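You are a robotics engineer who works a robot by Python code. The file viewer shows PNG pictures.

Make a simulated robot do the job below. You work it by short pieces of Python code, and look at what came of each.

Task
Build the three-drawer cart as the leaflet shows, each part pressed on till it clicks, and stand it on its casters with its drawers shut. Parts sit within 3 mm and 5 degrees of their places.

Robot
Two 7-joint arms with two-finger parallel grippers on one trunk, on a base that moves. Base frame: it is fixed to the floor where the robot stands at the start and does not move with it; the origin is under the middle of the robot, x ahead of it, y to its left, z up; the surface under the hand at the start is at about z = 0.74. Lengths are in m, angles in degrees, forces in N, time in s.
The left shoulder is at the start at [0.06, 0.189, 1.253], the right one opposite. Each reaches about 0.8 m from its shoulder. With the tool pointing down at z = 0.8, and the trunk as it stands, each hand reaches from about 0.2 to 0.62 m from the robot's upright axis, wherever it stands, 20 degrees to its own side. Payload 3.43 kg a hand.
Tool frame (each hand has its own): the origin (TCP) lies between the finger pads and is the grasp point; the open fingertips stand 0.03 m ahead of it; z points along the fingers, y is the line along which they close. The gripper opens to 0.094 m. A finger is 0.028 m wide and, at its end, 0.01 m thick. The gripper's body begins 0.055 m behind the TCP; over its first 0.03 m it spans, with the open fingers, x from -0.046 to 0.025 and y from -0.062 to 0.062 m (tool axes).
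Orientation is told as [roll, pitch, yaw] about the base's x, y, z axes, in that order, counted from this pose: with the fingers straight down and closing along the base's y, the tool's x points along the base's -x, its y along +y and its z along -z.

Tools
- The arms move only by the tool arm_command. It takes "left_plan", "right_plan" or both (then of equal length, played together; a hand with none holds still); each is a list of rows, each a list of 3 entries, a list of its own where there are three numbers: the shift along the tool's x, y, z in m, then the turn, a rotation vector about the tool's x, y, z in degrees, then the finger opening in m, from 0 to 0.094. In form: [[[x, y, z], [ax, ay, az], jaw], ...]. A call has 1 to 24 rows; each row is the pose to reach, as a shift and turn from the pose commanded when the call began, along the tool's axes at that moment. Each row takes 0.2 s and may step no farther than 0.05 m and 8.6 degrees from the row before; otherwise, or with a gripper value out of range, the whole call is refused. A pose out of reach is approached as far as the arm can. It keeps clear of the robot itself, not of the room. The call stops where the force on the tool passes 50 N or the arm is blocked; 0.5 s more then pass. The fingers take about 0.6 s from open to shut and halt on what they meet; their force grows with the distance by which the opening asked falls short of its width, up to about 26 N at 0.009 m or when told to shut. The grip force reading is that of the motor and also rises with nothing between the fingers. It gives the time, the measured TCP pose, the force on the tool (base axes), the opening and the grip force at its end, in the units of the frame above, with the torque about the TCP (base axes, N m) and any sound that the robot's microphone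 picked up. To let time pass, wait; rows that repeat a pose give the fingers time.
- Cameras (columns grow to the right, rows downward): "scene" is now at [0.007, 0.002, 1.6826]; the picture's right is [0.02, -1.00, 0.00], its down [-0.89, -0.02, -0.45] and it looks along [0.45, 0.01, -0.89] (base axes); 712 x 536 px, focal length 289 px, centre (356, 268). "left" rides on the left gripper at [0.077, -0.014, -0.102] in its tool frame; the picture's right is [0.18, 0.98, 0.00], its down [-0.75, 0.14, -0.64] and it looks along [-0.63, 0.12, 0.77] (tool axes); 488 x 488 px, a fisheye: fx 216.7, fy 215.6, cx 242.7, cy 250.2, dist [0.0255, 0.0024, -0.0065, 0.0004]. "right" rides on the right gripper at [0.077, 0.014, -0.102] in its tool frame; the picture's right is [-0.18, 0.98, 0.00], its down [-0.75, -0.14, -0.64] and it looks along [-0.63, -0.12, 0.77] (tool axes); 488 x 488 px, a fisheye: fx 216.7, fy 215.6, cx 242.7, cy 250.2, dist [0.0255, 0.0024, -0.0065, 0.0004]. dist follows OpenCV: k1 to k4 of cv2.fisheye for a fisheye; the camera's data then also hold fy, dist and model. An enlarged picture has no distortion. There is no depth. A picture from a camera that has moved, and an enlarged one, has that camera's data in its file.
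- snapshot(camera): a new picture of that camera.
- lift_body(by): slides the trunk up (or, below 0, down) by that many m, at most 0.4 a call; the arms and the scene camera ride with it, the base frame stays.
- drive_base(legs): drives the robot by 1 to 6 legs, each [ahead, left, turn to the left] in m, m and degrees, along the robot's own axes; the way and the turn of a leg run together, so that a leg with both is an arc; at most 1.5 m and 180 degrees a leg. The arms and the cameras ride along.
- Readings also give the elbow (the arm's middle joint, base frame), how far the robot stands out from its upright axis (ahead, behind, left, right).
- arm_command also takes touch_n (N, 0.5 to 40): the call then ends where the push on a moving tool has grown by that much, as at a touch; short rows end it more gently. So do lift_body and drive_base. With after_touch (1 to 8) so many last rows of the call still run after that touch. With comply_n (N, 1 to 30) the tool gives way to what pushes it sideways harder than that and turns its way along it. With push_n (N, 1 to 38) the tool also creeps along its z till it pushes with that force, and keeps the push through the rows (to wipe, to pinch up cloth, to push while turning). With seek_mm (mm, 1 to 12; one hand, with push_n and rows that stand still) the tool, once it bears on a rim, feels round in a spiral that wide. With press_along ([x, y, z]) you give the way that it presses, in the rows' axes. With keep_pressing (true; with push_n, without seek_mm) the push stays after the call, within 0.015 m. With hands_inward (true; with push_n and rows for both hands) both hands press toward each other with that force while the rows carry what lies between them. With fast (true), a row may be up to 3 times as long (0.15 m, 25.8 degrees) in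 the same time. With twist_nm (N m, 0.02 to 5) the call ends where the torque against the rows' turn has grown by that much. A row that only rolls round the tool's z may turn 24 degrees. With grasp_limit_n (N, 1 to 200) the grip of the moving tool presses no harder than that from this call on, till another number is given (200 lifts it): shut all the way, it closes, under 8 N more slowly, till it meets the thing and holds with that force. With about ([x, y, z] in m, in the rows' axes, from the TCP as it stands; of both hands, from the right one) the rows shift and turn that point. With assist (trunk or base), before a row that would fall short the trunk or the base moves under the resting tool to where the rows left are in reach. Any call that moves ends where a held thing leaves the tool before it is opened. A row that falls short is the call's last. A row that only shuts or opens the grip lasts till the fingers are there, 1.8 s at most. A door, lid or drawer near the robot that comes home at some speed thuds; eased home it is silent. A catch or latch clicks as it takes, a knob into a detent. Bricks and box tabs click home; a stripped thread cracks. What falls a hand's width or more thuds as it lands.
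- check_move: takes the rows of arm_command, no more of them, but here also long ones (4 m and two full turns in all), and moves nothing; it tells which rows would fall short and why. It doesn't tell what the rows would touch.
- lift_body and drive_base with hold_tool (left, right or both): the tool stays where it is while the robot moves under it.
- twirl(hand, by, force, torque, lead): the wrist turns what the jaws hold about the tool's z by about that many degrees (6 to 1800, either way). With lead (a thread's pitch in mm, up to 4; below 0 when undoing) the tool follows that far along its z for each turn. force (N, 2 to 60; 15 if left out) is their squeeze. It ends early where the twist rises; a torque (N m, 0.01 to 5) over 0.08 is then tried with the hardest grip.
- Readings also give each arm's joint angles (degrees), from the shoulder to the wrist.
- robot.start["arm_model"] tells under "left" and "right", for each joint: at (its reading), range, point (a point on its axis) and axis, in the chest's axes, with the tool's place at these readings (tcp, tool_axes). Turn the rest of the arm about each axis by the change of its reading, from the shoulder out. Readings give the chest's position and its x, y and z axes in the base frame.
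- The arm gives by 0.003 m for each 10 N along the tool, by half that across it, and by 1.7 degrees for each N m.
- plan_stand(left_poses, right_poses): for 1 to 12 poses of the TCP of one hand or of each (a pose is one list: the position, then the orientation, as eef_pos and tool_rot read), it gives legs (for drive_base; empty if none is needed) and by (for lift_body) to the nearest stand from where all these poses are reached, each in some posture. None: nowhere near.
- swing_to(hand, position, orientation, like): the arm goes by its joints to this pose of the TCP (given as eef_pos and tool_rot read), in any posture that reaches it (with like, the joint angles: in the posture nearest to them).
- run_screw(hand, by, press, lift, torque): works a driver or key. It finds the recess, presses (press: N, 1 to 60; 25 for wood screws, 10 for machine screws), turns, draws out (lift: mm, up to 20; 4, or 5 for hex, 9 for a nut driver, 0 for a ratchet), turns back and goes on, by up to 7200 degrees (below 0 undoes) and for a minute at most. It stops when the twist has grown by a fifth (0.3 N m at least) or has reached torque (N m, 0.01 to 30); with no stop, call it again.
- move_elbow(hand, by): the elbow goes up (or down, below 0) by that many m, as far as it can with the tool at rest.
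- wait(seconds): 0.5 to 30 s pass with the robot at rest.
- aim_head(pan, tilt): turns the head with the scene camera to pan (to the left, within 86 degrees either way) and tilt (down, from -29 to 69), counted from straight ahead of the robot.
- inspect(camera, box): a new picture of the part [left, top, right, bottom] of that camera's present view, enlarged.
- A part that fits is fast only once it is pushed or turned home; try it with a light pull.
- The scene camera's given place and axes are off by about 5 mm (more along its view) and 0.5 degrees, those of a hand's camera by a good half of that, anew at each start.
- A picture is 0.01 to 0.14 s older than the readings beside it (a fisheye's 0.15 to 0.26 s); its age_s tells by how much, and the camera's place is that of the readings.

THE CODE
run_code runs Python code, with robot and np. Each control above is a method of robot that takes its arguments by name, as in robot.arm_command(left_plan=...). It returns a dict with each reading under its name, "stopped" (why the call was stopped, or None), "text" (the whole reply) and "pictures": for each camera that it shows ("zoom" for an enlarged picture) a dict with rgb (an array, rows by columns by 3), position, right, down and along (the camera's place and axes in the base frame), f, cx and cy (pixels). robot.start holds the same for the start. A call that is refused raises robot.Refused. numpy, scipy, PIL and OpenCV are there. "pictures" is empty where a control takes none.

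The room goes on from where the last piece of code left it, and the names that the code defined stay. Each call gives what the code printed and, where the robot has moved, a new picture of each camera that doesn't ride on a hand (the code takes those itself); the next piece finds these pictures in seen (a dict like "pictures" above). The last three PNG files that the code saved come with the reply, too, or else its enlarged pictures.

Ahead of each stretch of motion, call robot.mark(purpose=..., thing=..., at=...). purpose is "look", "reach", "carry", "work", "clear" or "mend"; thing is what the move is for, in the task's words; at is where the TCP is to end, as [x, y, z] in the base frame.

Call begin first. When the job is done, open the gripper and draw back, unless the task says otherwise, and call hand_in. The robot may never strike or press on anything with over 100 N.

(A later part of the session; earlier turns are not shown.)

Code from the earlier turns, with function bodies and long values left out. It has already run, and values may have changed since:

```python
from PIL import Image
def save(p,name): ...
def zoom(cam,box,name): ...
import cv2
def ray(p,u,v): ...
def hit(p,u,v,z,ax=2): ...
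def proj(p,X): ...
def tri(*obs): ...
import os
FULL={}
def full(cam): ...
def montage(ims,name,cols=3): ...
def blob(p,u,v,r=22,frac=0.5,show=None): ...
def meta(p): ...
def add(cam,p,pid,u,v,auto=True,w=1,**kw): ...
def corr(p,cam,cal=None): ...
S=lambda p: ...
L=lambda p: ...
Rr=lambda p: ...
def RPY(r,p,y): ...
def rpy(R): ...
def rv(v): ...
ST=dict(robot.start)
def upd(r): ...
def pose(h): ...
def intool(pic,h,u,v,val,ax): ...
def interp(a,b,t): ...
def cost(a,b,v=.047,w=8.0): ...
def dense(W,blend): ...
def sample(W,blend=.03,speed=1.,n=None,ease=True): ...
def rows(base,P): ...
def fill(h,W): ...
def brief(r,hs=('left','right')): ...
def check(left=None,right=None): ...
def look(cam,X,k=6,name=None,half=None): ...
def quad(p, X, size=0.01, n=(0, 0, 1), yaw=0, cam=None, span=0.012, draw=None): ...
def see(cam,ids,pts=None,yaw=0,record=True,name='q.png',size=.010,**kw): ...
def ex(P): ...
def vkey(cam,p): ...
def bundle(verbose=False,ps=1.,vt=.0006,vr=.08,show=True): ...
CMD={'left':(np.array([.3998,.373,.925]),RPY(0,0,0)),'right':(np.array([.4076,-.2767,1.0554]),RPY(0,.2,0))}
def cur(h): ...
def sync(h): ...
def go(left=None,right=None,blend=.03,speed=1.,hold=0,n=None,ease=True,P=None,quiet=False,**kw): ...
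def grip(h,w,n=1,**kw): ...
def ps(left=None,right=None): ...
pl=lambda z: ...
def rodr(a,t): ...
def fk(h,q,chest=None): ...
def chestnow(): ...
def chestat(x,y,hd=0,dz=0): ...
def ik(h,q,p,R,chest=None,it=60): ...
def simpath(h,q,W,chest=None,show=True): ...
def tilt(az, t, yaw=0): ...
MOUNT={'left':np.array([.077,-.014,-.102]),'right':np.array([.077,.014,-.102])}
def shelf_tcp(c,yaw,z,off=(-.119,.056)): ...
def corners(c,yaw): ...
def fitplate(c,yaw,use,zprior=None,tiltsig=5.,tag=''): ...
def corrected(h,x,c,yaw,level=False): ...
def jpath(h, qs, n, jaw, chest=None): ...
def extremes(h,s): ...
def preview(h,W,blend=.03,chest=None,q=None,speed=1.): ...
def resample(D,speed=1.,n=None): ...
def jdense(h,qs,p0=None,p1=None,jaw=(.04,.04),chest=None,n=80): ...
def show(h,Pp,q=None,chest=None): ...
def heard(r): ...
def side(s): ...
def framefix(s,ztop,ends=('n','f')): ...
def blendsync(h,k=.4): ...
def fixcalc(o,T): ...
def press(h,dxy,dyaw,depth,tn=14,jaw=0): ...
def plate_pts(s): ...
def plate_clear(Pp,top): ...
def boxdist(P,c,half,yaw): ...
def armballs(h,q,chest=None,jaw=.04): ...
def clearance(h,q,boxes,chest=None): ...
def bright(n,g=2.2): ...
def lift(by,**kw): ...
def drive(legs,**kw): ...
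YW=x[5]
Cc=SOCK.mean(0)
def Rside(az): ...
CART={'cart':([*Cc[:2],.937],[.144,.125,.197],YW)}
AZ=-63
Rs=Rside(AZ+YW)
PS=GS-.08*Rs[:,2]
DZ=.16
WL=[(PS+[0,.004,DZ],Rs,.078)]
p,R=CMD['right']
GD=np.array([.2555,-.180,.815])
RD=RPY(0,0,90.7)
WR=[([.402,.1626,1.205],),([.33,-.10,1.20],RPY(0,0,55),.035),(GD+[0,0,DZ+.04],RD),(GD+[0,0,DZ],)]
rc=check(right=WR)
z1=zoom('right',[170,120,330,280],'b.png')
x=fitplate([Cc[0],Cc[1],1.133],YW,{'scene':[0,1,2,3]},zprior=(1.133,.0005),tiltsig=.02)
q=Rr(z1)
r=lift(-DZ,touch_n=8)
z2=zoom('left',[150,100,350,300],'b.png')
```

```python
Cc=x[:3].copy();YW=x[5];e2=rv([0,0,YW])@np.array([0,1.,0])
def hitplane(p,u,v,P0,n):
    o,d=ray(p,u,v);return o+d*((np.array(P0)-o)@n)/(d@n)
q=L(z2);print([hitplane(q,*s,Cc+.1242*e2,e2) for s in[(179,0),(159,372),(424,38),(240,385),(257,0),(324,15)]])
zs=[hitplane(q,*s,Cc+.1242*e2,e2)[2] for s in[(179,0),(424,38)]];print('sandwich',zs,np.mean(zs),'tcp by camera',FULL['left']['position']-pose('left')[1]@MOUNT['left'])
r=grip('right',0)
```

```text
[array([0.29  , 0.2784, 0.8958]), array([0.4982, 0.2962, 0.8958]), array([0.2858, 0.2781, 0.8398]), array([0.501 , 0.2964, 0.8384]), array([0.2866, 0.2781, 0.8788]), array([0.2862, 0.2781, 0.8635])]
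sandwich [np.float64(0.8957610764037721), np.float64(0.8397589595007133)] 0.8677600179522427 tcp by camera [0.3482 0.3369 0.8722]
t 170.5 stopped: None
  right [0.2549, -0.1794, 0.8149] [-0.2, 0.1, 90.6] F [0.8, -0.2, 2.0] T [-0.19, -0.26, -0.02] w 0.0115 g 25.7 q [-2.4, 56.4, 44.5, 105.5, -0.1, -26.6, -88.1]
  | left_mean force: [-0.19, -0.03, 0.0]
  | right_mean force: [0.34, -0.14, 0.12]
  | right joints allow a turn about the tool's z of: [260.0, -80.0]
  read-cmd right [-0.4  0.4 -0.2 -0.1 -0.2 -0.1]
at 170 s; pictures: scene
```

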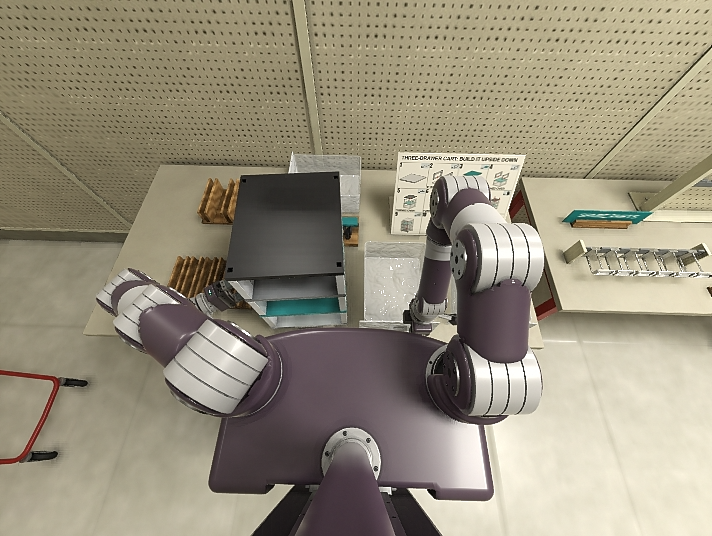

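```python
GS=Cc*[1,1,0]+rv([0,0,YW])@np.array([-.003,.124-.02,.870])
robot.mark(purpose='carry',thing='drawer in the way',at=[.27,-.50,.98])
r=go(right=[(GD+[0,0,.02],)],speed=.3,hold=2)
assert not r['stopped']
WR=[(GD+[0,-.01,.15],),([.275,-.50,.985],RPY(0,0,90))]
WL=[(GS-.06*Rs[:,2],),(GS,)]
rc=check(left=WL,right=WR);assert 'every row' in rc['text']
r=go(left=WL,right=WR,blend=.05,speed=.8);assert not r['stopped']
robot.mark(purpose='reach',thing='cart side',at=GS.tolist())
r=grip('left',0);print(clearance('left',ST['left_joint angles'],CART))
full('left');save(FULL['left'],'a.png');full('right');save(FULL['right'],'b.png')
```

```text
t 172.3 stopped: None
  right [0.2584, -0.1796, 0.834] [0.2, 0.0, 90.7] F [0.1, 0.5, -2.2] T [-0.13, 0.24, 0.03] w 0.0114 g 26.1 q [-2.5, 52.5, 43.9, 108.7, -0.3, -25.0, -87.9]
  | left_mean force: [0.03, 0.28, 0.07]
  | right_mean force: [-0.21, -0.05, -2.24]
  | right joints allow a turn about the tool's z of: [260.0, -80.0]
  read-cmd right [ 2.9  0.4 -1.  -0.   0.2  0. ]
every row is in reach
t 175.9 stopped: None
  left [0.3905, 0.2662, 0.8696] [-90.1, 0.1, 31.6] F [-0.9, -0.1, 0.5] T [0.0, 0.02, 0.0] w 0.078 g 0.1 q [48.6, 102.3, 5.3, 71.0, -107.1, -90.6, 91.3]
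  right [0.2757, -0.4989, 0.9844] [-0.1, 0.0, 90.3] F [0.3, 0.3, -2.1] T [-0.13, 0.29, -0.01] w 0.0114 g 26.2 q [55.5, 41.4, 14.1, 105.7, 0.9, 18.8, -146.5]
  | left joints allow a turn about the tool's z of: [270.0, -80.0]
  | right joints allow a turn about the tool's z of: [310.0, -20.0]
  read-cmd left [ 0.3 -0.5 -0.4 -0.   0.  -0.1]
  read-cmd right [ 0.7  1.1 -0.6  0.  -0.1  0.3]
t 181.1 stopped: None
  left [0.3917, 0.2663, 0.8688] [-90.0, 0.0, 31.4] F [-1.3, -0.4, -6.9] T [-0.03, -0.08, -0.05] w 0.062 g 25.7 q [48.6, 102.4, 5.3, 70.8, -107.2, -90.6, 91.5]
  | left_mean force: [-0.9, 0.15, -6.64]
  | right_mean force: [0.01, 0.19, -2.43]
  | left joints allow a turn about the tool's z of: [270.0, -80.0]
  | heard: pop
  read-cmd left [ 1.5 -0.4 -1.2  0.1 -0.  -0.3]
cart 0.017(cam)
at 182 s; pictures: scene, a.png, b.png
```

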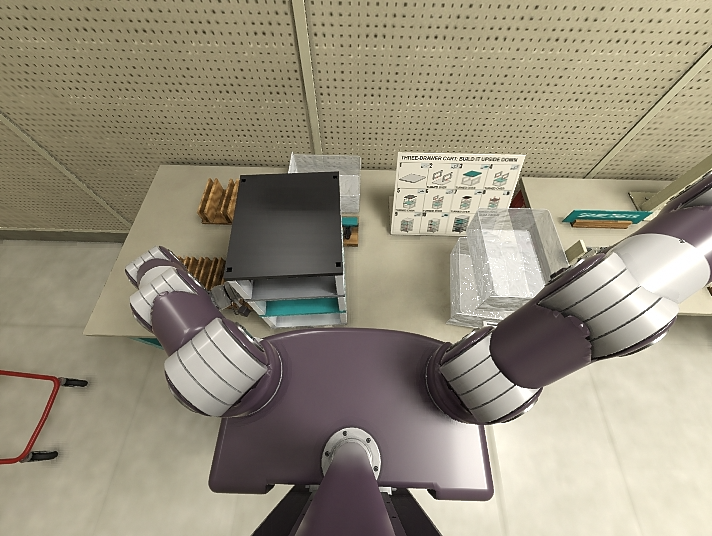

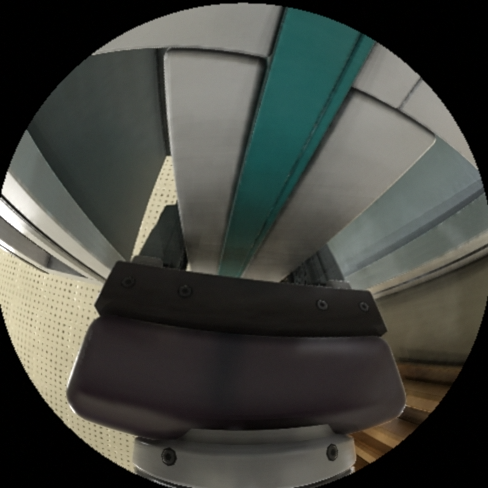

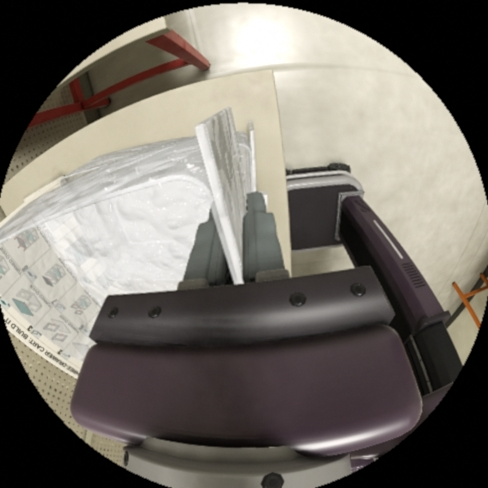

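```python
print(ST['text'])
full('scene');full('left')
z1=zoom('scene',[215,255,365,340],'a.png');z2=zoom('left',[330,150,480,330],'b.png');z3=zoom('left',[10,120,160,300],'c.png')
x2=fitplate([Cc[0],Cc[1],1.1337],YW,{'scene':[0,1,2,3]},tiltsig=2);os.remove('q_scene.png')
```

```text
clock: 181.1
left_eef_pos: [0.3917, 0.2663, 0.8688]
left_tool_rot: [-90.0, 0.0, 31.4]
left_force: [-1.3, -0.4, -6.9]
left_mean force: [-0.9, 0.15, -6.64]
left_ft_torque: [-0.03, -0.08, -0.05]
left_width: 0.062
left_grasp_force: 25.7
left_joint angles: [48.6, 102.4, 5.3, 70.8, -107.2, -90.6, 91.5]
left_elbow: [0.2545, 0.4096, 1.1407]
right_eef_pos: [0.2761, -0.4979, 0.9851]
right_tool_rot: [-0.1, 0.0, 90.3]
right_force: [-1.0, 0.0, -3.6]
right_mean force: [0.01, 0.19, -2.43]
right_ft_torque: [-0.13, 0.25, -0.01]
right_width: 0.0114
right_grasp_force: 25.5
right_joint angles: [55.6, 41.4, 14.1, 105.7, 0.9, 18.8, -146.6]
right_elbow: [0.2043, -0.4007, 1.4348]
left joints allow a turn about the tool's z of: [270.0, -80.0]
trunk travel left (down, up): [-0.824, 0.166]
robot x, y, heading: [0.0001, -0.0011, 0.2]
stands out: [0.419, 0.23, 0.502, 0.603]
chest position: [0.0028, -0.0011, 1.2545]
chest axes: [[1.0, 0.0016, -0.0018], [-0.0016, 1.0, 0.0], [0.0018, 0.0001, 1.0]]
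head pan, tilt: [1.4, 62.9]
heard: pop
scene 0 [0.5187 0.2889 1.1337] off mm [2.2 0.2 0. ] size 10.8 score 11.6
scene 1 [0.5377 0.0593 1.1337] off mm [1.6 0.1 0. ] size 10.4 score 12.2
scene 2 [0.2886 0.0386 1.1337] off mm [0.9 0.7 0. ] size 10.8 score 14.5
scene 3 [0.2695 0.2685 1.1337] off mm [1.5 0.9 0. ] size 11.2 score 13.7
centre [0.4032 0.1637 1.1342] roll,pitch,yaw [-0.05 -0.1   4.69] res 0.12
[[0.5181 0.2887 1.1343]
 [0.5369 0.0591 1.1345]
 [0.2884 0.0387 1.1341]
 [0.2695 0.2683 1.1339]]
at 185 s; pictures: a.png, b.png, c.png
```

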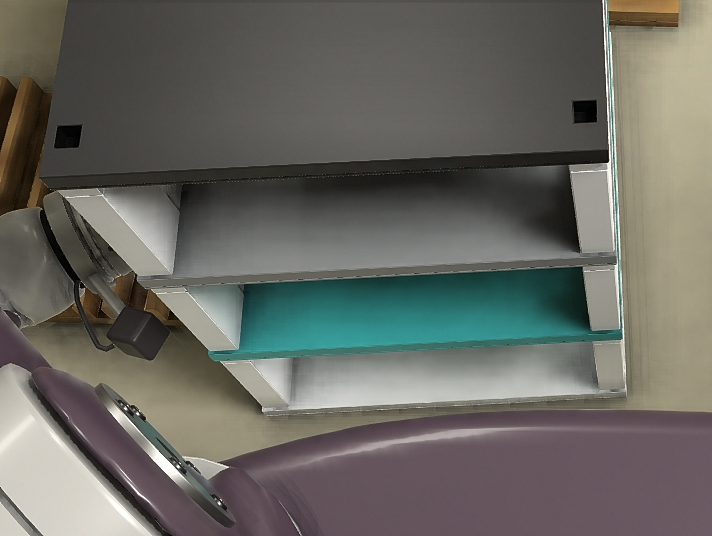

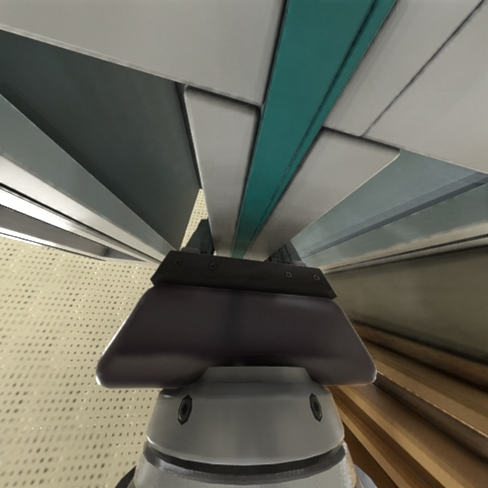

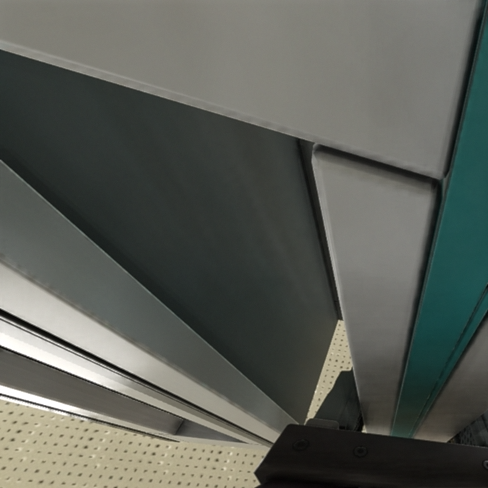

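```python
robot.mark(purpose='mend',thing='cart side joints',at=[.39,.266,.868])
p,R=CMD['left']
r=go(P={'left':[(p+[0,0,-d],R,0) for d in(.001,.002,.003,.004,.005,.0055,.0055,.0055)]})
```

```text
t 187.0 stopped: None
  left [0.3918, 0.2663, 0.8686] [-90.0, 0.0, 31.4] F [0.9, 0.6, 19.5] T [0.02, 0.07, -0.05] w 0.062 g 26.7 q [48.5, 102.9, 5.0, 70.1, -107.1, -90.8, 92.1]
  | left_mean force: [0.26, 0.91, 18.65]
  | right_mean force: [-0.42, 0.05, -2.42]
  | left joints allow a turn about the tool's z of: [270.0, -80.0]
  read-cmd left [ 1.6 -0.4  4.1  0.1 -0.  -0.3]
at 187 s; pictures: scene
```

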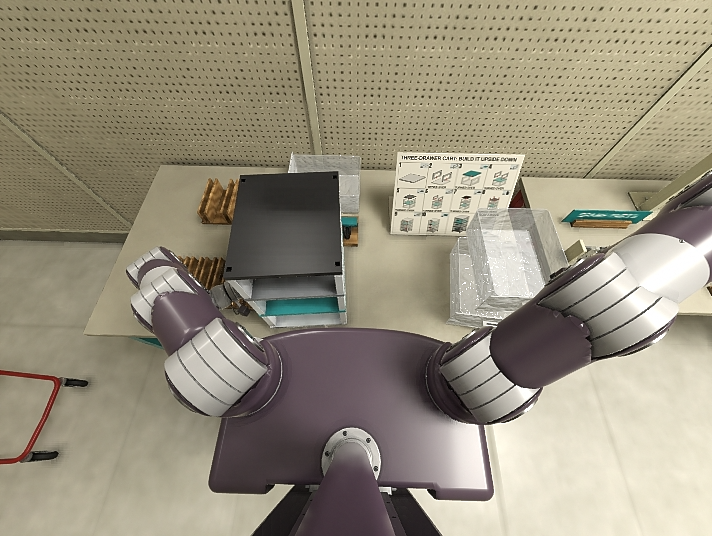

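```python
p,R=CMD['left']
r=go(P={'left':[(p+[0,0,-d],R,.066) for d in(0,0,.001,.002,.004,.005,.006,.007,.007,.007)]},touch_n=20)
full('left');save(FULL['left'],'a.png')
```

```text
t 192.6 stopped: stopped in row 8 (left hand): the force on the tool changed by as much as was asked; the commanded pose now lies on the row's line, as far along as the tool got
  left [0.3926, 0.2664, 0.8667] [-89.4, -0.1, 31.7] F [0.5, -1.3, 8.6] T [0.12, 0.03, -0.05] w 0.0676 g 4.6 q [48.6, 102.7, 5.4, 70.2, -107.0, -90.1, 91.6]
  | left joints allow a turn about the tool's z of: [270.0, -80.0]
  | stopped in row 8 (left hand): the force on the tool changed by as much as was asked; the commanded pose now lies on the row's line, as far along as the tool got
  read-cmd left [0. 0. 0. 0. 0. 0.]
at 193 s; pictures: scene, a.png
```

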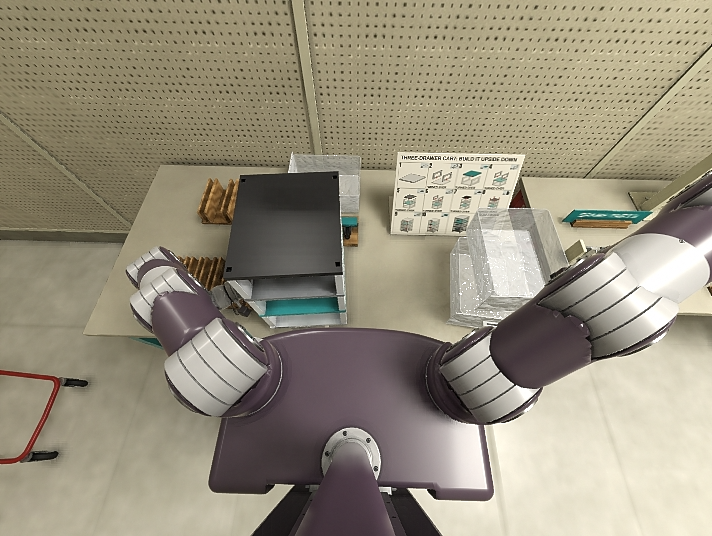

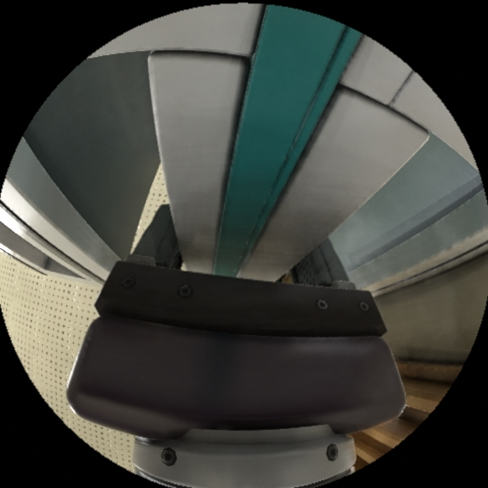

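```python
p=np.array([.3905,.2666,.8684]);R=Rside(AZ+YW)
CMD['left']=(np.array([.3905,.2666,.8660]),R)
r=go(P={'left':[(p,R,.068)]*2},quiet=True);print(r['left_force'],r['left_eef_pos'],heard(r))
r=grip('left',0,grasp_limit_n=6)
r=grip('left',0,n=2,grasp_limit_n=17)
```

```text
[-0.1, -0.1, 0.0] [0.3899, 0.2672, 0.8679] []
t 198.5 stopped: None
  left [0.3901, 0.267, 0.8687] [-89.9, -0.1, 31.7] F [-1.2, 1.0, 7.3] T [0.05, 0.03, 0.0] w 0.0626 g 5.2 q [48.7, 102.3, 5.6, 70.6, -107.1, -90.4, 91.4]
  | left_mean force: [-0.14, 0.54, 6.71]
  | right_mean force: [-0.02, -0.09, -2.29]
  | left joints allow a turn about the tool's z of: [270.0, -80.0]
  read-cmd left [-0.4  0.4  0.3  0.1 -0.  -0.2]
t 199.1 stopped: None
  left [0.39, 0.267, 0.8687] [-89.9, 0.0, 31.7] F [-0.1, 0.2, 6.4] T [0.04, 0.14, 0.03] w 0.0625 g 14.9 q [48.7, 102.3, 5.6, 70.6, -107.1, -90.4, 91.5]
  | left_mean force: [0.06, 0.42, 6.91]
  | right_mean force: [-0.32, 0.17, -2.41]
  | left joints allow a turn about the tool's z of: [270.0, -80.0]
  | heard: snap
  read-cmd left [-0.5  0.4  0.3  0.1  0.1 -0.2]
at 199 s; pictures: scene
```

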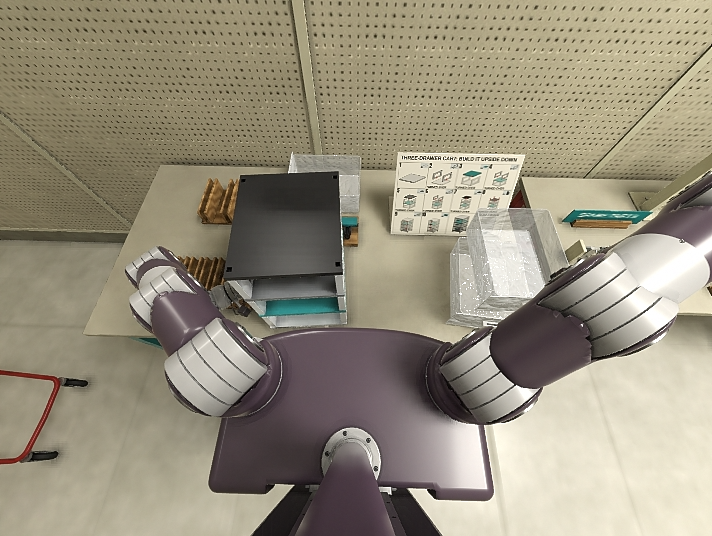

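```python
p0,Rs=CMD['left'];p0=p0+[0,0,.0014]
C0=np.r_[x2[:2],0];C1=np.array([.378,-.16,0]);Y0=x2[5]
def slide(t):
    c=C0+(C1-C0)*t;D=rv([0,0,-Y0*t]);return (c+D@(p0-C0),D@Rs,0)
robot.mark(purpose='work',thing='cart (slide it clear of the casters)',at=slide(1)[0].tolist())
r=go(P={'left':[slide(t) for t in(0,.005,.015,.03,.05,.07,.09,.10)]})
print(clearance('left',ST['left_joint angles'],CART))
```

```text
t 201.3 stopped: None
  left [0.3887, 0.2357, 0.8699] [-89.9, 0.0, 31.7] F [0.7, 5.8, 3.8] T [-0.01, -0.03, 0.17] w 0.0624 g 14.5 q [45.3, 100.4, 8.3, 74.7, -103.6, -89.1, 86.6]
  | left joints allow a turn about the tool's z of: [270.0, -80.0]
  | heard: pop
  read-cmd left [-0.1  1.4  0.1  0.1  0.1  0.3]
cart -0.013(cam)
at 201 s; pictures: scene
```

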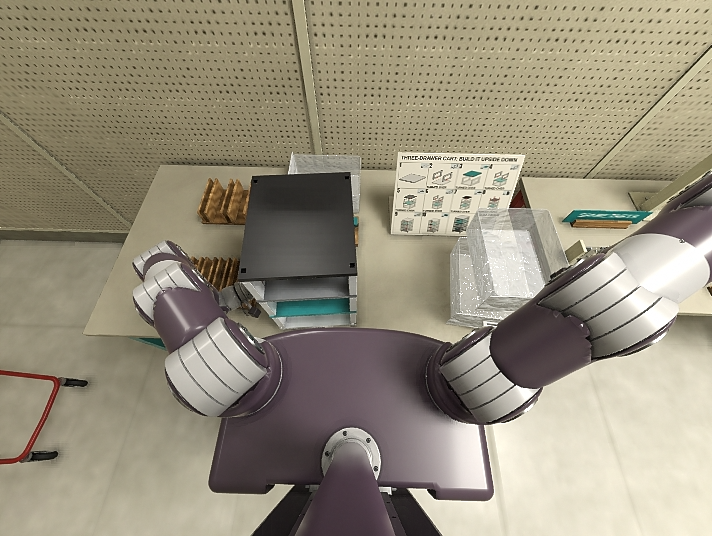

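```python
full('left');full('scene');full('right')
x3=fitplate([.401,.133,1.1337],4.4,{'scene':[0,1,2,3]},tiltsig=2);os.remove('q_scene.png')
Cn=np.r_[x3[:2],0];Dn=rv([0,0,x3[5]])
def cp(a,b,z): return Cn+Dn@np.array([a,b,z])
ims=[look('left',cp(-.11,.124,.8805),half=20),look('left',cp(-.11,.124,.8665),half=20),look('left',cp(.0,.124,.754),half=14),look('left',cp(.11,.124,.754),half=14),look('left',cp(.0,.124,.993),half=14),look('left',cp(.11,.124,.993),half=14)]
montage(ims,'a.png');bright('a.png',1.5)
ims=[look('scene',cp(-.142,b,z),half=14) for b in(.115,-.115) for z in(.754,.873,1.0)]
montage(ims,'b.png')
```

```text
scene 0 [0.5168 0.2589 1.1337] off mm [0.3 1.4 0. ] size 10.8 score 12.0
scene 1 [0.5363 0.0293 1.1337] off mm [2.1 1.6 0. ] size 10.4 score 12.3
scene 2 [0.2873 0.0081 1.1337] off mm [ 1.8 -0.5  0. ] size 10.8 score 13.9
scene 3 [0.2677 0.2379 1.1337] off mm [-0.2 -0.4  0. ] size 11.2 score 14.4
centre [0.4016 0.1334 1.1342] roll,pitch,yaw [-0.06 -0.07  4.83] res 0.12
[[0.5162 0.2587 1.1342]
 [0.5356 0.0291 1.1345]
 [0.287  0.0081 1.1342]
 [0.2677 0.2377 1.1339]]
at 207 s; pictures: a.png
```

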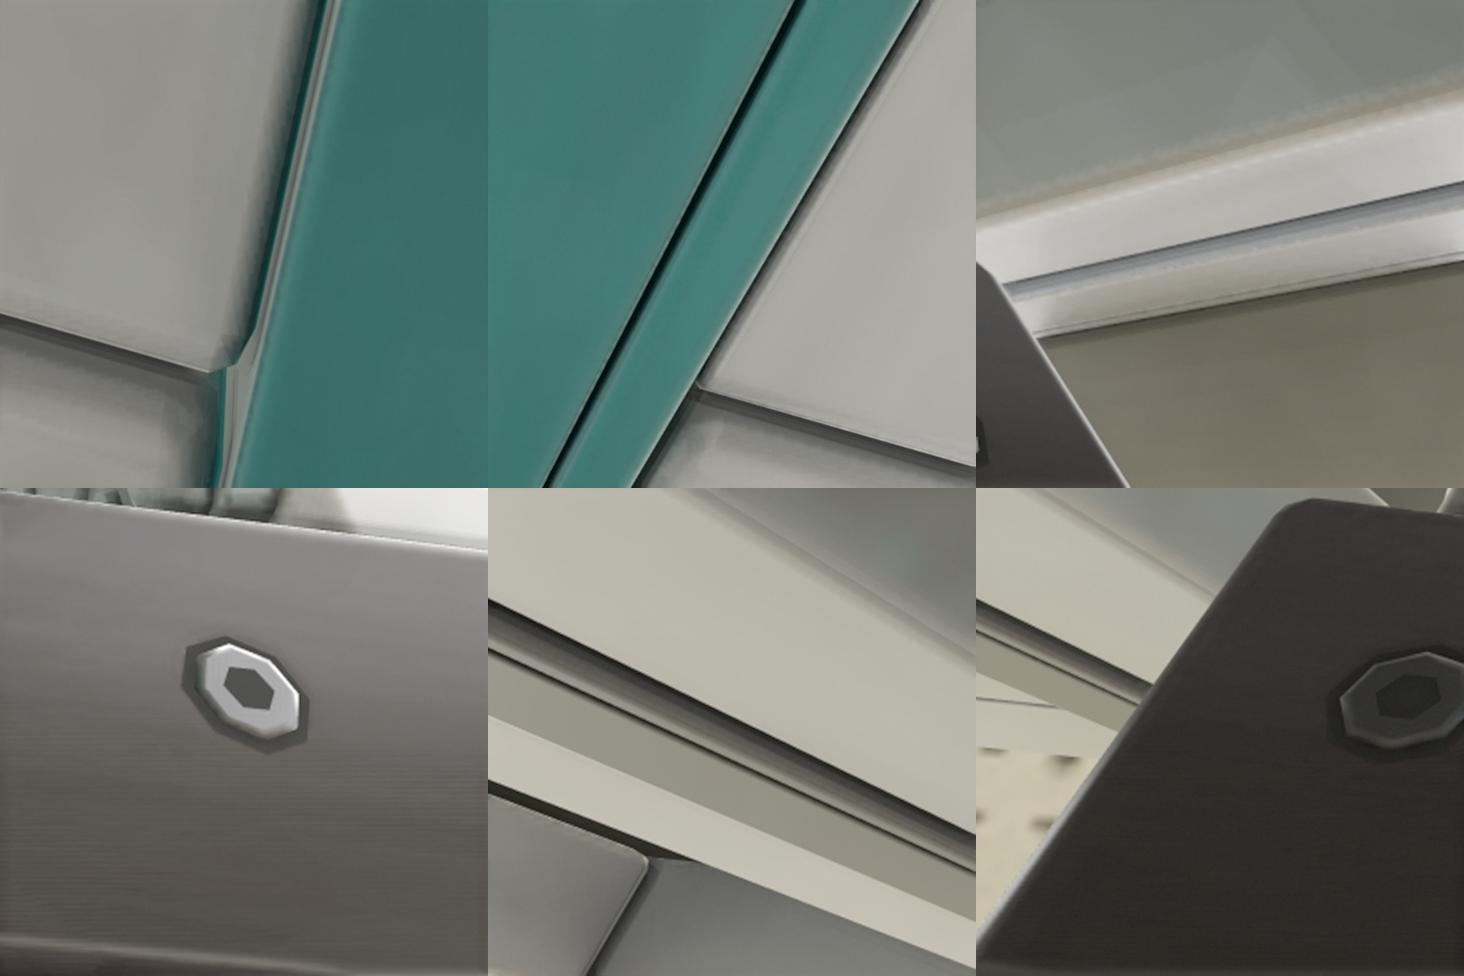

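```python
def rect(pic,cam,P0,u,v,su,sv,res):
    q=corr(pic,cam);a=np.arange(su[0],su[1],res);b=np.arange(sv[1],sv[0],-res)
    G=np.array(P0)+a[None,:,None]*u+b[:,None,None]*v-q['position']
    U=q['cx']+q['f']*(G@q['right'])/(G@q['along']);V=q['cy']+q.get('fy',q['f'])*(G@q['down'])/(G@q['along'])
    return cv2.remap(np.asarray(pic['rgb']).astype(np.uint8),(U-.5).astype(np.float32),(V-.5).astype(np.float32),cv2.INTER_CUBIC)
def seams():
    out=[]
    for a,z,half in((-.075,.8805,18),(-.075,.8665,18),(-.02,.754,12),(-.02,.993,12)):
        zz=look('left',cp(a,.124,z),half=half);out.append(rect(zz,'left',cp(a,.1245,z),Dn[:,0],np.array([0,0,1.]),(-.004,.004),(-.008,.008),.00003 if z>.8 and z<.9 else .00003))
    return out
sA=seams()
r=grip('left',.072)
r=upd(robot.wait(seconds=.5));print(heard(r))
full('left');sB=seams()
montage([sA[0],sB[0],sA[1],sB[1],sA[2],sB[2]],'a.png',cols=6);bright('a.png',1.5)
montage([look('left',cp(-.11,.124,.8805),half=20),look('left',cp(-.11,.124,.8665),half=20),look('left',cp(.0,.124,.754),half=14)],'c.png');bright('c.png',1.5)
Image.open('b.png').save('b.png')
```

```text
t 211.0 stopped: None
  left [0.3887, 0.2361, 0.8696] [-90.0, 0.1, 31.6] F [-0.2, 0.2, 0.0] T [-0.01, -0.02, 0.0] w 0.0722 g 0.1 q [45.2, 100.3, 8.4, 74.9, -103.6, -89.1, 86.5]
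  | left_mean force: [0.58, 0.74, -0.87]
  | right_mean force: [0.16, -0.29, -2.22]
  | left joints allow a turn about the tool's z of: [270.0, -80.0]
  read-cmd left [-0.1  1.8 -0.2 -0.1  0.1  0.2]
[]
at 212 s; pictures: scene, a.png, c.png
```

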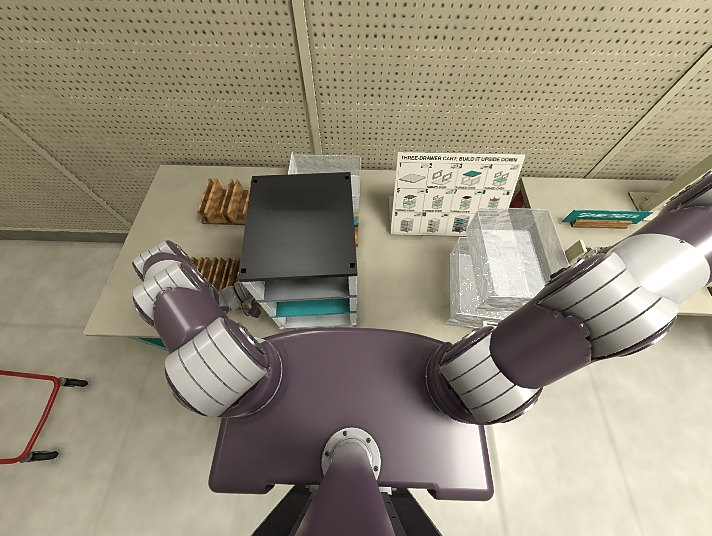

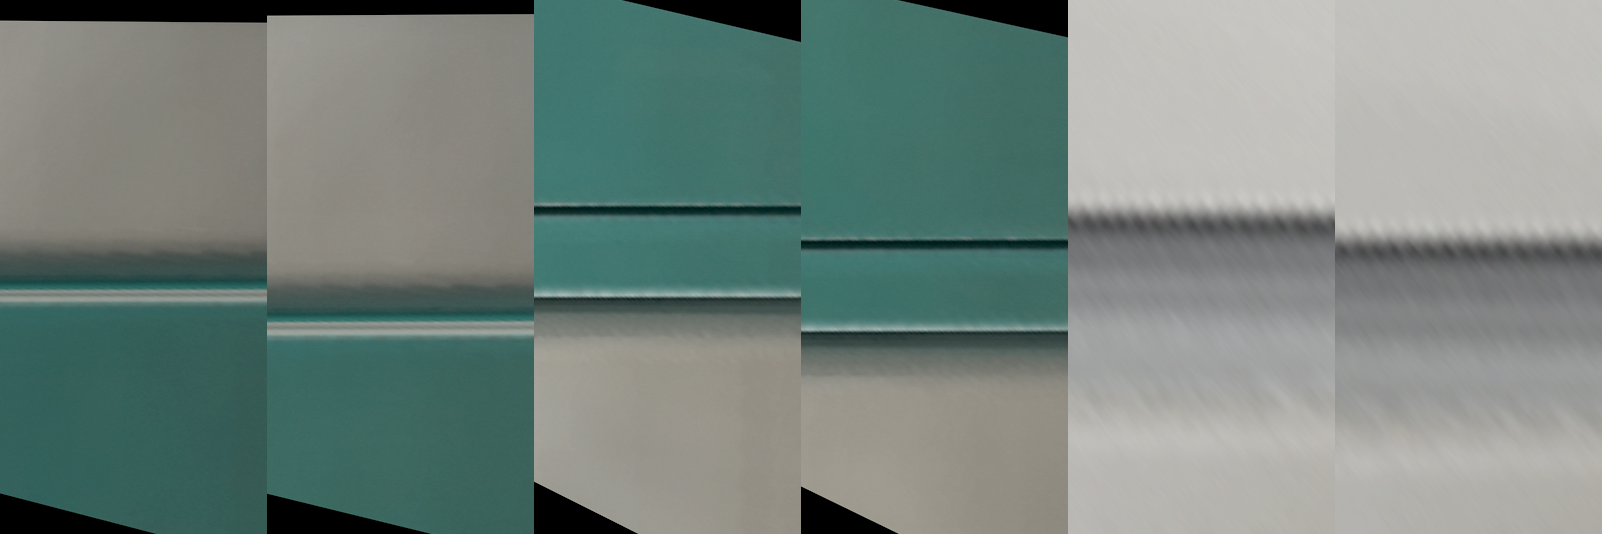

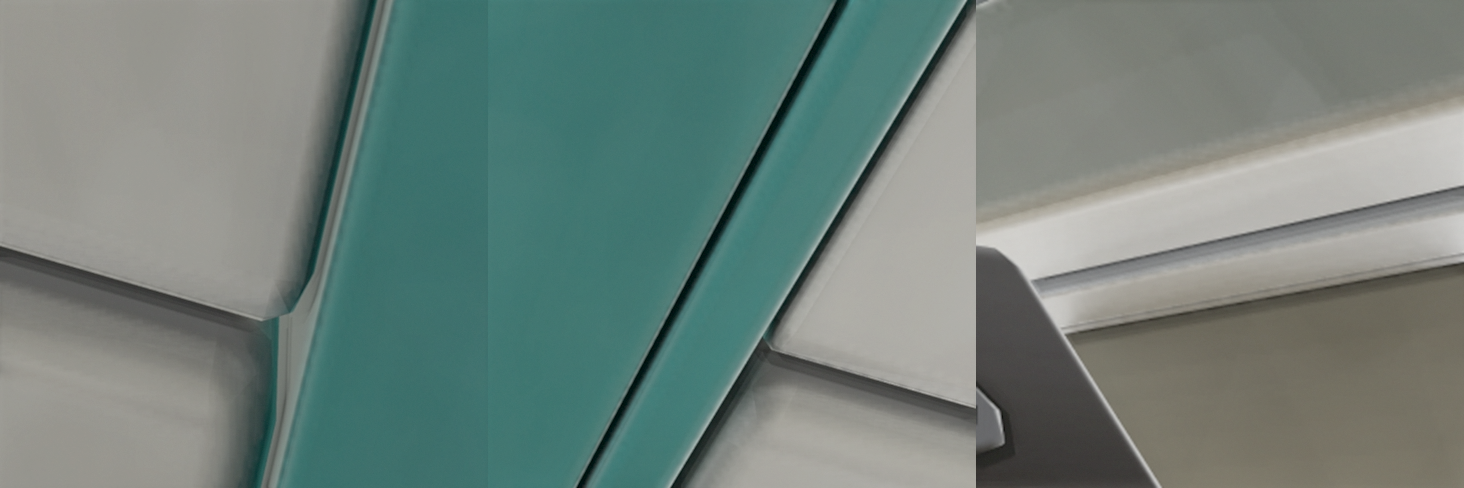

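```python
blendsync('left',.7)
p,R=CMD['left'];Cn=np.r_[x3[:2],0];Yn=x3[5];Dn=rv([0,0,Yn])
AZ2=-76;R2=Rside(AZ2+Yn);GW=cp(.002,.1242-.026,.9325)
CART={'cart':([*Cn[:2],.937],[.144,.125,.197],Yn)}
W=[(p-.075*R[:,2],R,.07),(GW-.075*R2[:,2],R2,.018),(GW,)]
Pp=sample(fill('left',W),.012,.7);q=np.array(ST['left_joint angles'])
for s in Pp: q,e=ik('left',q,s[0],s[1]);E=extremes('left',s);print(np.round(s[0],3),round(s[2],3),np.round(q),'tips in face by %.3f'%(.1242-((E[:4]-Cn)@Dn[:,1]).min()),clearance('left',q,CART))
rc=check(left=W)
```

```text
[0.38  0.251 0.87 ] 0.072 [  48.  101.    8.   74. -107.  -89.   88.] tips in face by 0.043 cart 0.031(cam)
[0.363 0.278 0.87 ] 0.071 [  53.  102.    7.   72. -112.  -90.   90.] tips in face by 0.015 cart 0.059(cam)
[0.353 0.3   0.879] 0.062 [  57.  101.    5.   71. -117.  -91.   93.] tips in face by -0.008 cart 0.085(body)
[0.362 0.301 0.906] 0.04 [  54.   97.    4.   73. -120.  -93.   96.] tips in face by -0.009 cart 0.088(mid)
[0.373 0.297 0.931] 0.019 [  51.   93.    3.   74. -122.  -95.   98.] tips in face by -0.004 cart 0.088(body)
[0.383 0.267 0.932] 0.018 [  47.   92.    5.   78. -118.  -93.   95.] tips in face by 0.026 cart 0.057(body)
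[0.391 0.243 0.932] 0.018 [  43.   91.    6.   80. -114.  -92.   93.] tips in face by 0.051 cart 0.033(body)
[0.395 0.231 0.932] 0.018 [  41.   90.    6.   81. -113.  -91.   92.] tips in face by 0.063 cart 0.021(body)
every row is in reach
at 212 s; pictures: scene
```

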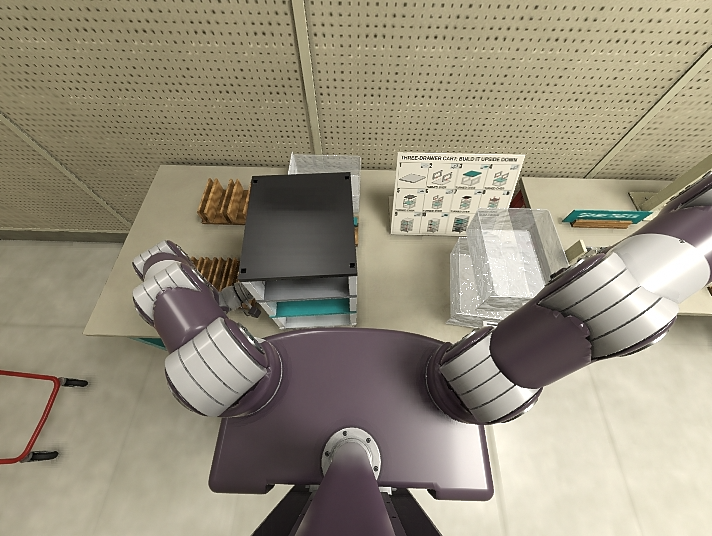

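```python
robot.mark(purpose='mend',thing='cart side (new grip in the window)',at=GW.tolist())
W=[(p-.092*R[:,2],R,.076),(GW-.085*R2[:,2],R2,.018),(GW,)]
r=go(left=W,blend=.01,speed=.7,grasp_limit_n=200);assert not r['stopped']
full('left');save(FULL['left'],'a.png')
q=L(FULL['left']);zz=zoom('left',[100,40,400,240],'b.png')
r=go(P={'left':[(*CMD['left'],w) for w in(.026,.030,.034,.038,.038)]})
```

```text
t 213.7 stopped: None
  left [0.3938, 0.2305, 0.9315] [-89.9, 0.2, 18.6] F [-0.1, -0.3, -0.1] T [-0.01, 0.01, -0.03] w 0.0177 g 0.1 q [41.4, 89.3, 8.2, 80.1, -112.8, -90.9, 92.4]
  | left joints allow a turn about the tool's z of: [270.0, -80.0]
  read-cmd left [-1.5 -0.9 -1.   0.   0.2 -0.2]
t 215.0 stopped: None
  left [0.3939, 0.2302, 0.9319] [-89.8, 0.1, 18.6] F [0.2, -1.7, 0.3] T [0.01, 0.0, 0.0] w 0.0373 g 0.2 q [41.3, 89.2, 8.3, 80.1, -112.8, -90.8, 92.2]
  | left_mean force: [0.0, -0.19, 0.27]
  | right_mean force: [0.2, 0.17, -2.5]
  | left joints allow a turn about the tool's z of: [270.0, -80.0]
  read-cmd left [-1.4 -1.2 -0.6  0.2  0.2 -0.2]
at 215 s; pictures: scene, a.png, b.png
```

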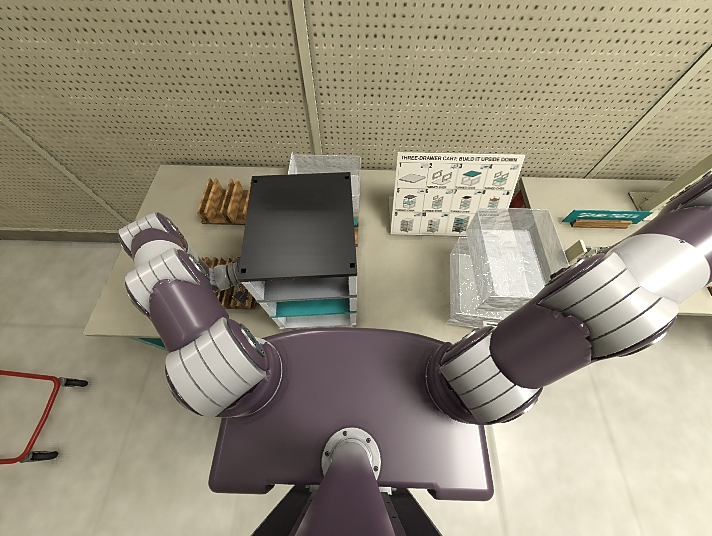

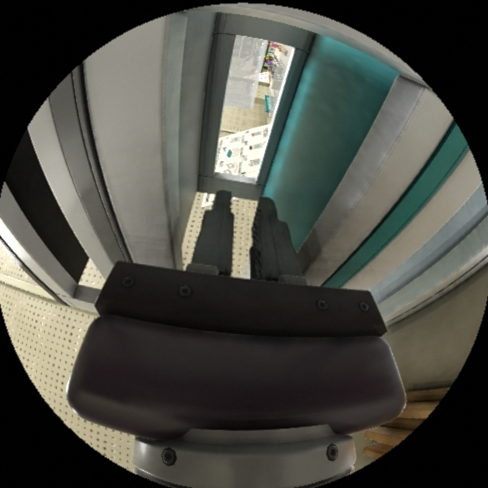

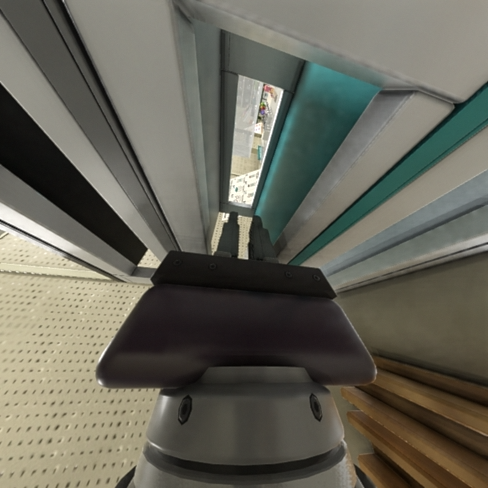

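```python
r=go(P={'left':[(*CMD['left'],w) for w in(.0415,.045,.045,.045)]})
if abs(r['left_force'][2])<6 and not heard(r):
    r=go(P={'left':[(*CMD['left'],w) for w in(.0485,.052,.052,.052)]})
```

```text
t 221.0 stopped: None
  left [0.3958, 0.2304, 0.9321] [-89.9, 0.0, 18.5] F [-0.1, -0.8, 3.7] T [0.03, 0.0, 0.01] w 0.038 g 0.1 q [41.3, 89.3, 8.2, 80.1, -112.8, -90.9, 92.2]
  | left_mean force: [-0.01, -1.1, 3.38]
  | right_mean force: [-0.08, 0.0, -2.45]
  | left joints allow a turn about the tool's z of: [270.0, -80.0]
  read-cmd left [ 0.5 -1.  -0.4  0.1  0.  -0.3]
t 231.7 stopped: None
  left [0.3958, 0.2305, 0.9321] [-89.9, 0.0, 18.5] F [-0.2, 1.5, 3.4] T [0.0, -0.05, 0.0] w 0.038 g 0.0 q [41.3, 89.2, 8.3, 80.1, -112.8, -90.9, 92.2]
  | left_mean force: [-0.13, -0.3, 3.25]
  | right_mean force: [-0.07, 0.03, -2.41]
  | left joints allow a turn about the tool's z of: [270.0, -80.0]
  read-cmd left [ 0.5 -0.9 -0.4  0.1  0.  -0.3]
at 232 s; pictures: scene
```

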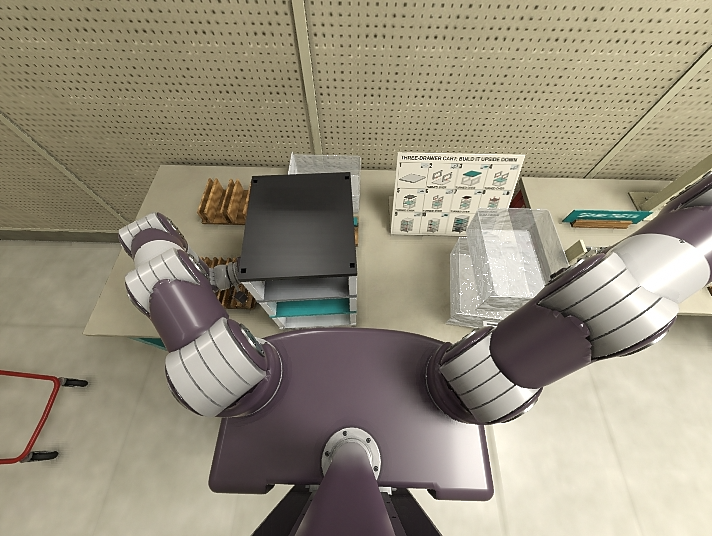

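```python
p0,R2=CMD['left'];p0=p0+[0,0,.0006];C0=Cn.copy();Y0=Yn;C1=np.array([.378,-.16,0]);Y1=-1.
def slide(t):
    c=C0+(C1-C0)*t;D=rv([0,0,(Y1-Y0)*min(1,t*1.15)]);return (c+D@(p0-C0),D@R2,.052)
robot.mark(purpose='work',thing='cart (slide it clear of the casters)',at=slide(1)[0].tolist())
r=go(P={'left':[slide(t) for t in(.008,.025,.055,.09,.13,.165,.19,.20)]})
full('scene');x4=fitplate([*(C0+(C1-C0)*.2)[:2],1.134],3.8,{'scene':[0,1,2,3]},tiltsig=2);os.remove('q_scene.png');print((C0+(C1-C0)*.2),Y0+(Y1-Y0)*.23)
```

```text
t 233.7 stopped: None
  left [0.3918, 0.1723, 0.9322] [-89.9, 0.1, 17.7] F [0.7, 1.7, 0.1] T [0.09, 0.0, 0.45] w 0.038 g 0.1 q [33.8, 86.6, 12.2, 85.8, -106.1, -88.7, 85.6]
  | left joints allow a turn about the tool's z of: [260.0, -80.0]
  read-cmd left [-1.1 -0.6 -0.9  0.1  0.1  0.2]
scene 0 [0.5142 0.1994 1.134 ] off mm [0.5 1.4 0. ] size 10.8 score 12.1
scene 1 [ 0.5299 -0.0305  1.134 ] off mm [0.9 1.5 0. ] size 10.4 score 12.5
scene 2 [ 0.2809 -0.0478  1.134 ] off mm [0.8 0.7 0. ] size 10.8 score 13.7
scene 3 [0.265 0.182 1.134] off mm [0.2 0.6 0. ] size 11.2 score 16.2
centre [0.3974 0.0757 1.134 ] roll,pitch,yaw [ 0.07 -0.09  3.98] res 0.05
[[ 0.5138  0.1993  1.1343]
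 [ 0.5298 -0.0305  1.134 ]
 [ 0.281  -0.0478  1.1337]
 [ 0.265   0.182   1.134 ]]
[0.3969 0.0747 0.    ] 3.485369553808874
at 234 s; pictures: scene, 575_zoom.png, 576_zoom.png, 577_zoom.png
```

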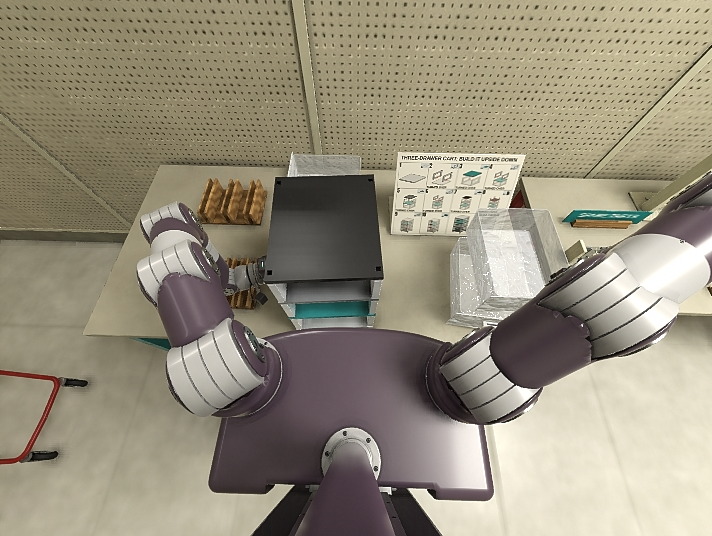

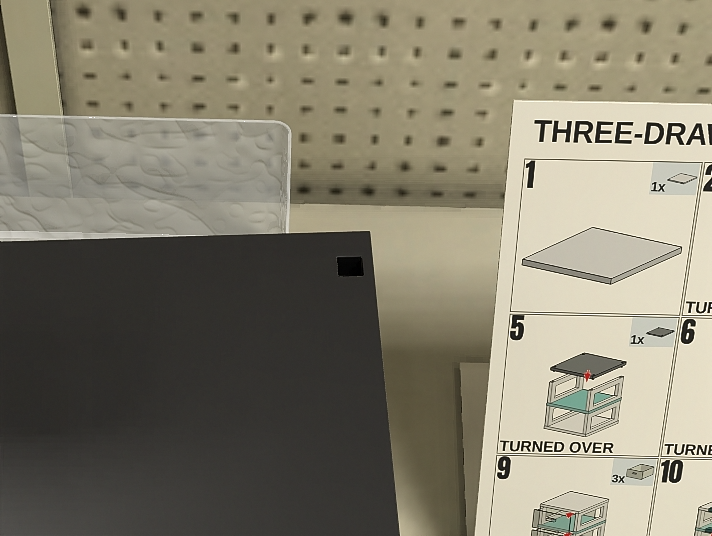

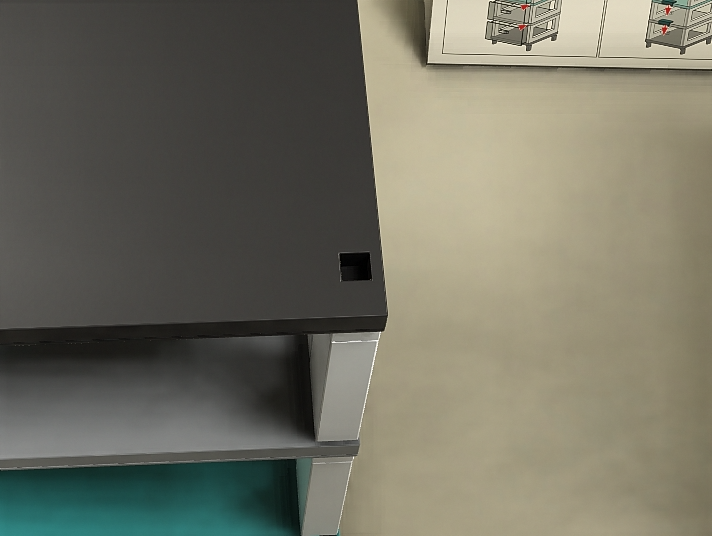

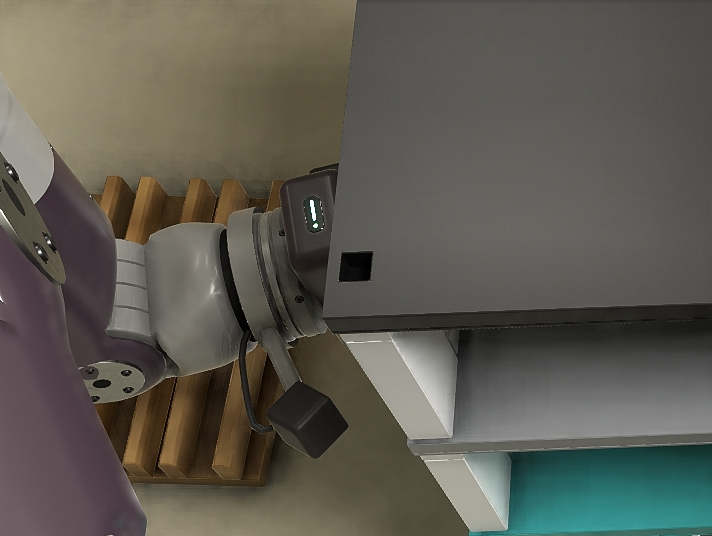

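```python
ts=[.23,.28,.35,.43,.51,.59,.67,.75,.82,.88,.93,.97,.99,1.]
rc=check(left=[slide(t)[:2] for t in ts]);assert 'every row' in rc['text']
r=go(P={'left':[slide(t) for t in ts]})
full('scene');x4=fitplate([.378,-.16,1.134],-.5,{'scene':[0,1,2,3]},tiltsig=2)
ZC2=zoom('scene',[275,205,370,255],'a.png');ZD3=zoom('scene',[275,140,375,225],'b.png')
```

```text
every row is in reach
t 239.5 stopped: None
  left [0.382, -0.0632, 0.9315] [-90.0, 0.1, 12.9] F [1.0, 3.2, -0.6] T [0.22, 0.04, 0.09] w 0.038 g 0.1 q [-10.5, 83.8, 18.2, 91.0, -67.1, -95.1, 77.9]
  | left joints allow a turn about the tool's z of: [260.0, -90.0]
  read-cmd left [ 0.3 -1.4 -1.6 -0.   0.1 -0.1]
scene 0 [ 0.5049 -0.0471  1.134 ] off mm [ 1.2 -1.2  0. ] size 10.8 score 12.6
scene 1 [ 0.5017 -0.2771  1.134 ] off mm [-0.  -0.8  0. ] size 10.8 score 13.5
scene 2 [ 0.2521 -0.2743  1.134 ] off mm [-0.2 -0.2  0. ] size 11.2 score 16.6
scene 3 [ 0.2551 -0.0439  1.134 ] off mm [ 0.8 -0.2  0. ] size 10.8 score 14.4
centre [ 0.3783 -0.1606  1.1341] roll,pitch,yaw [ 0.16 -0.06 -0.67] res 0.17
[[ 0.5044 -0.0469  1.1346]
 [ 0.5017 -0.2773  1.1339]
 [ 0.2523 -0.2744  1.1337]
 [ 0.255  -0.044   1.1343]]
at 241 s; pictures: scene, q_scene.png, a.png, b.png
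```

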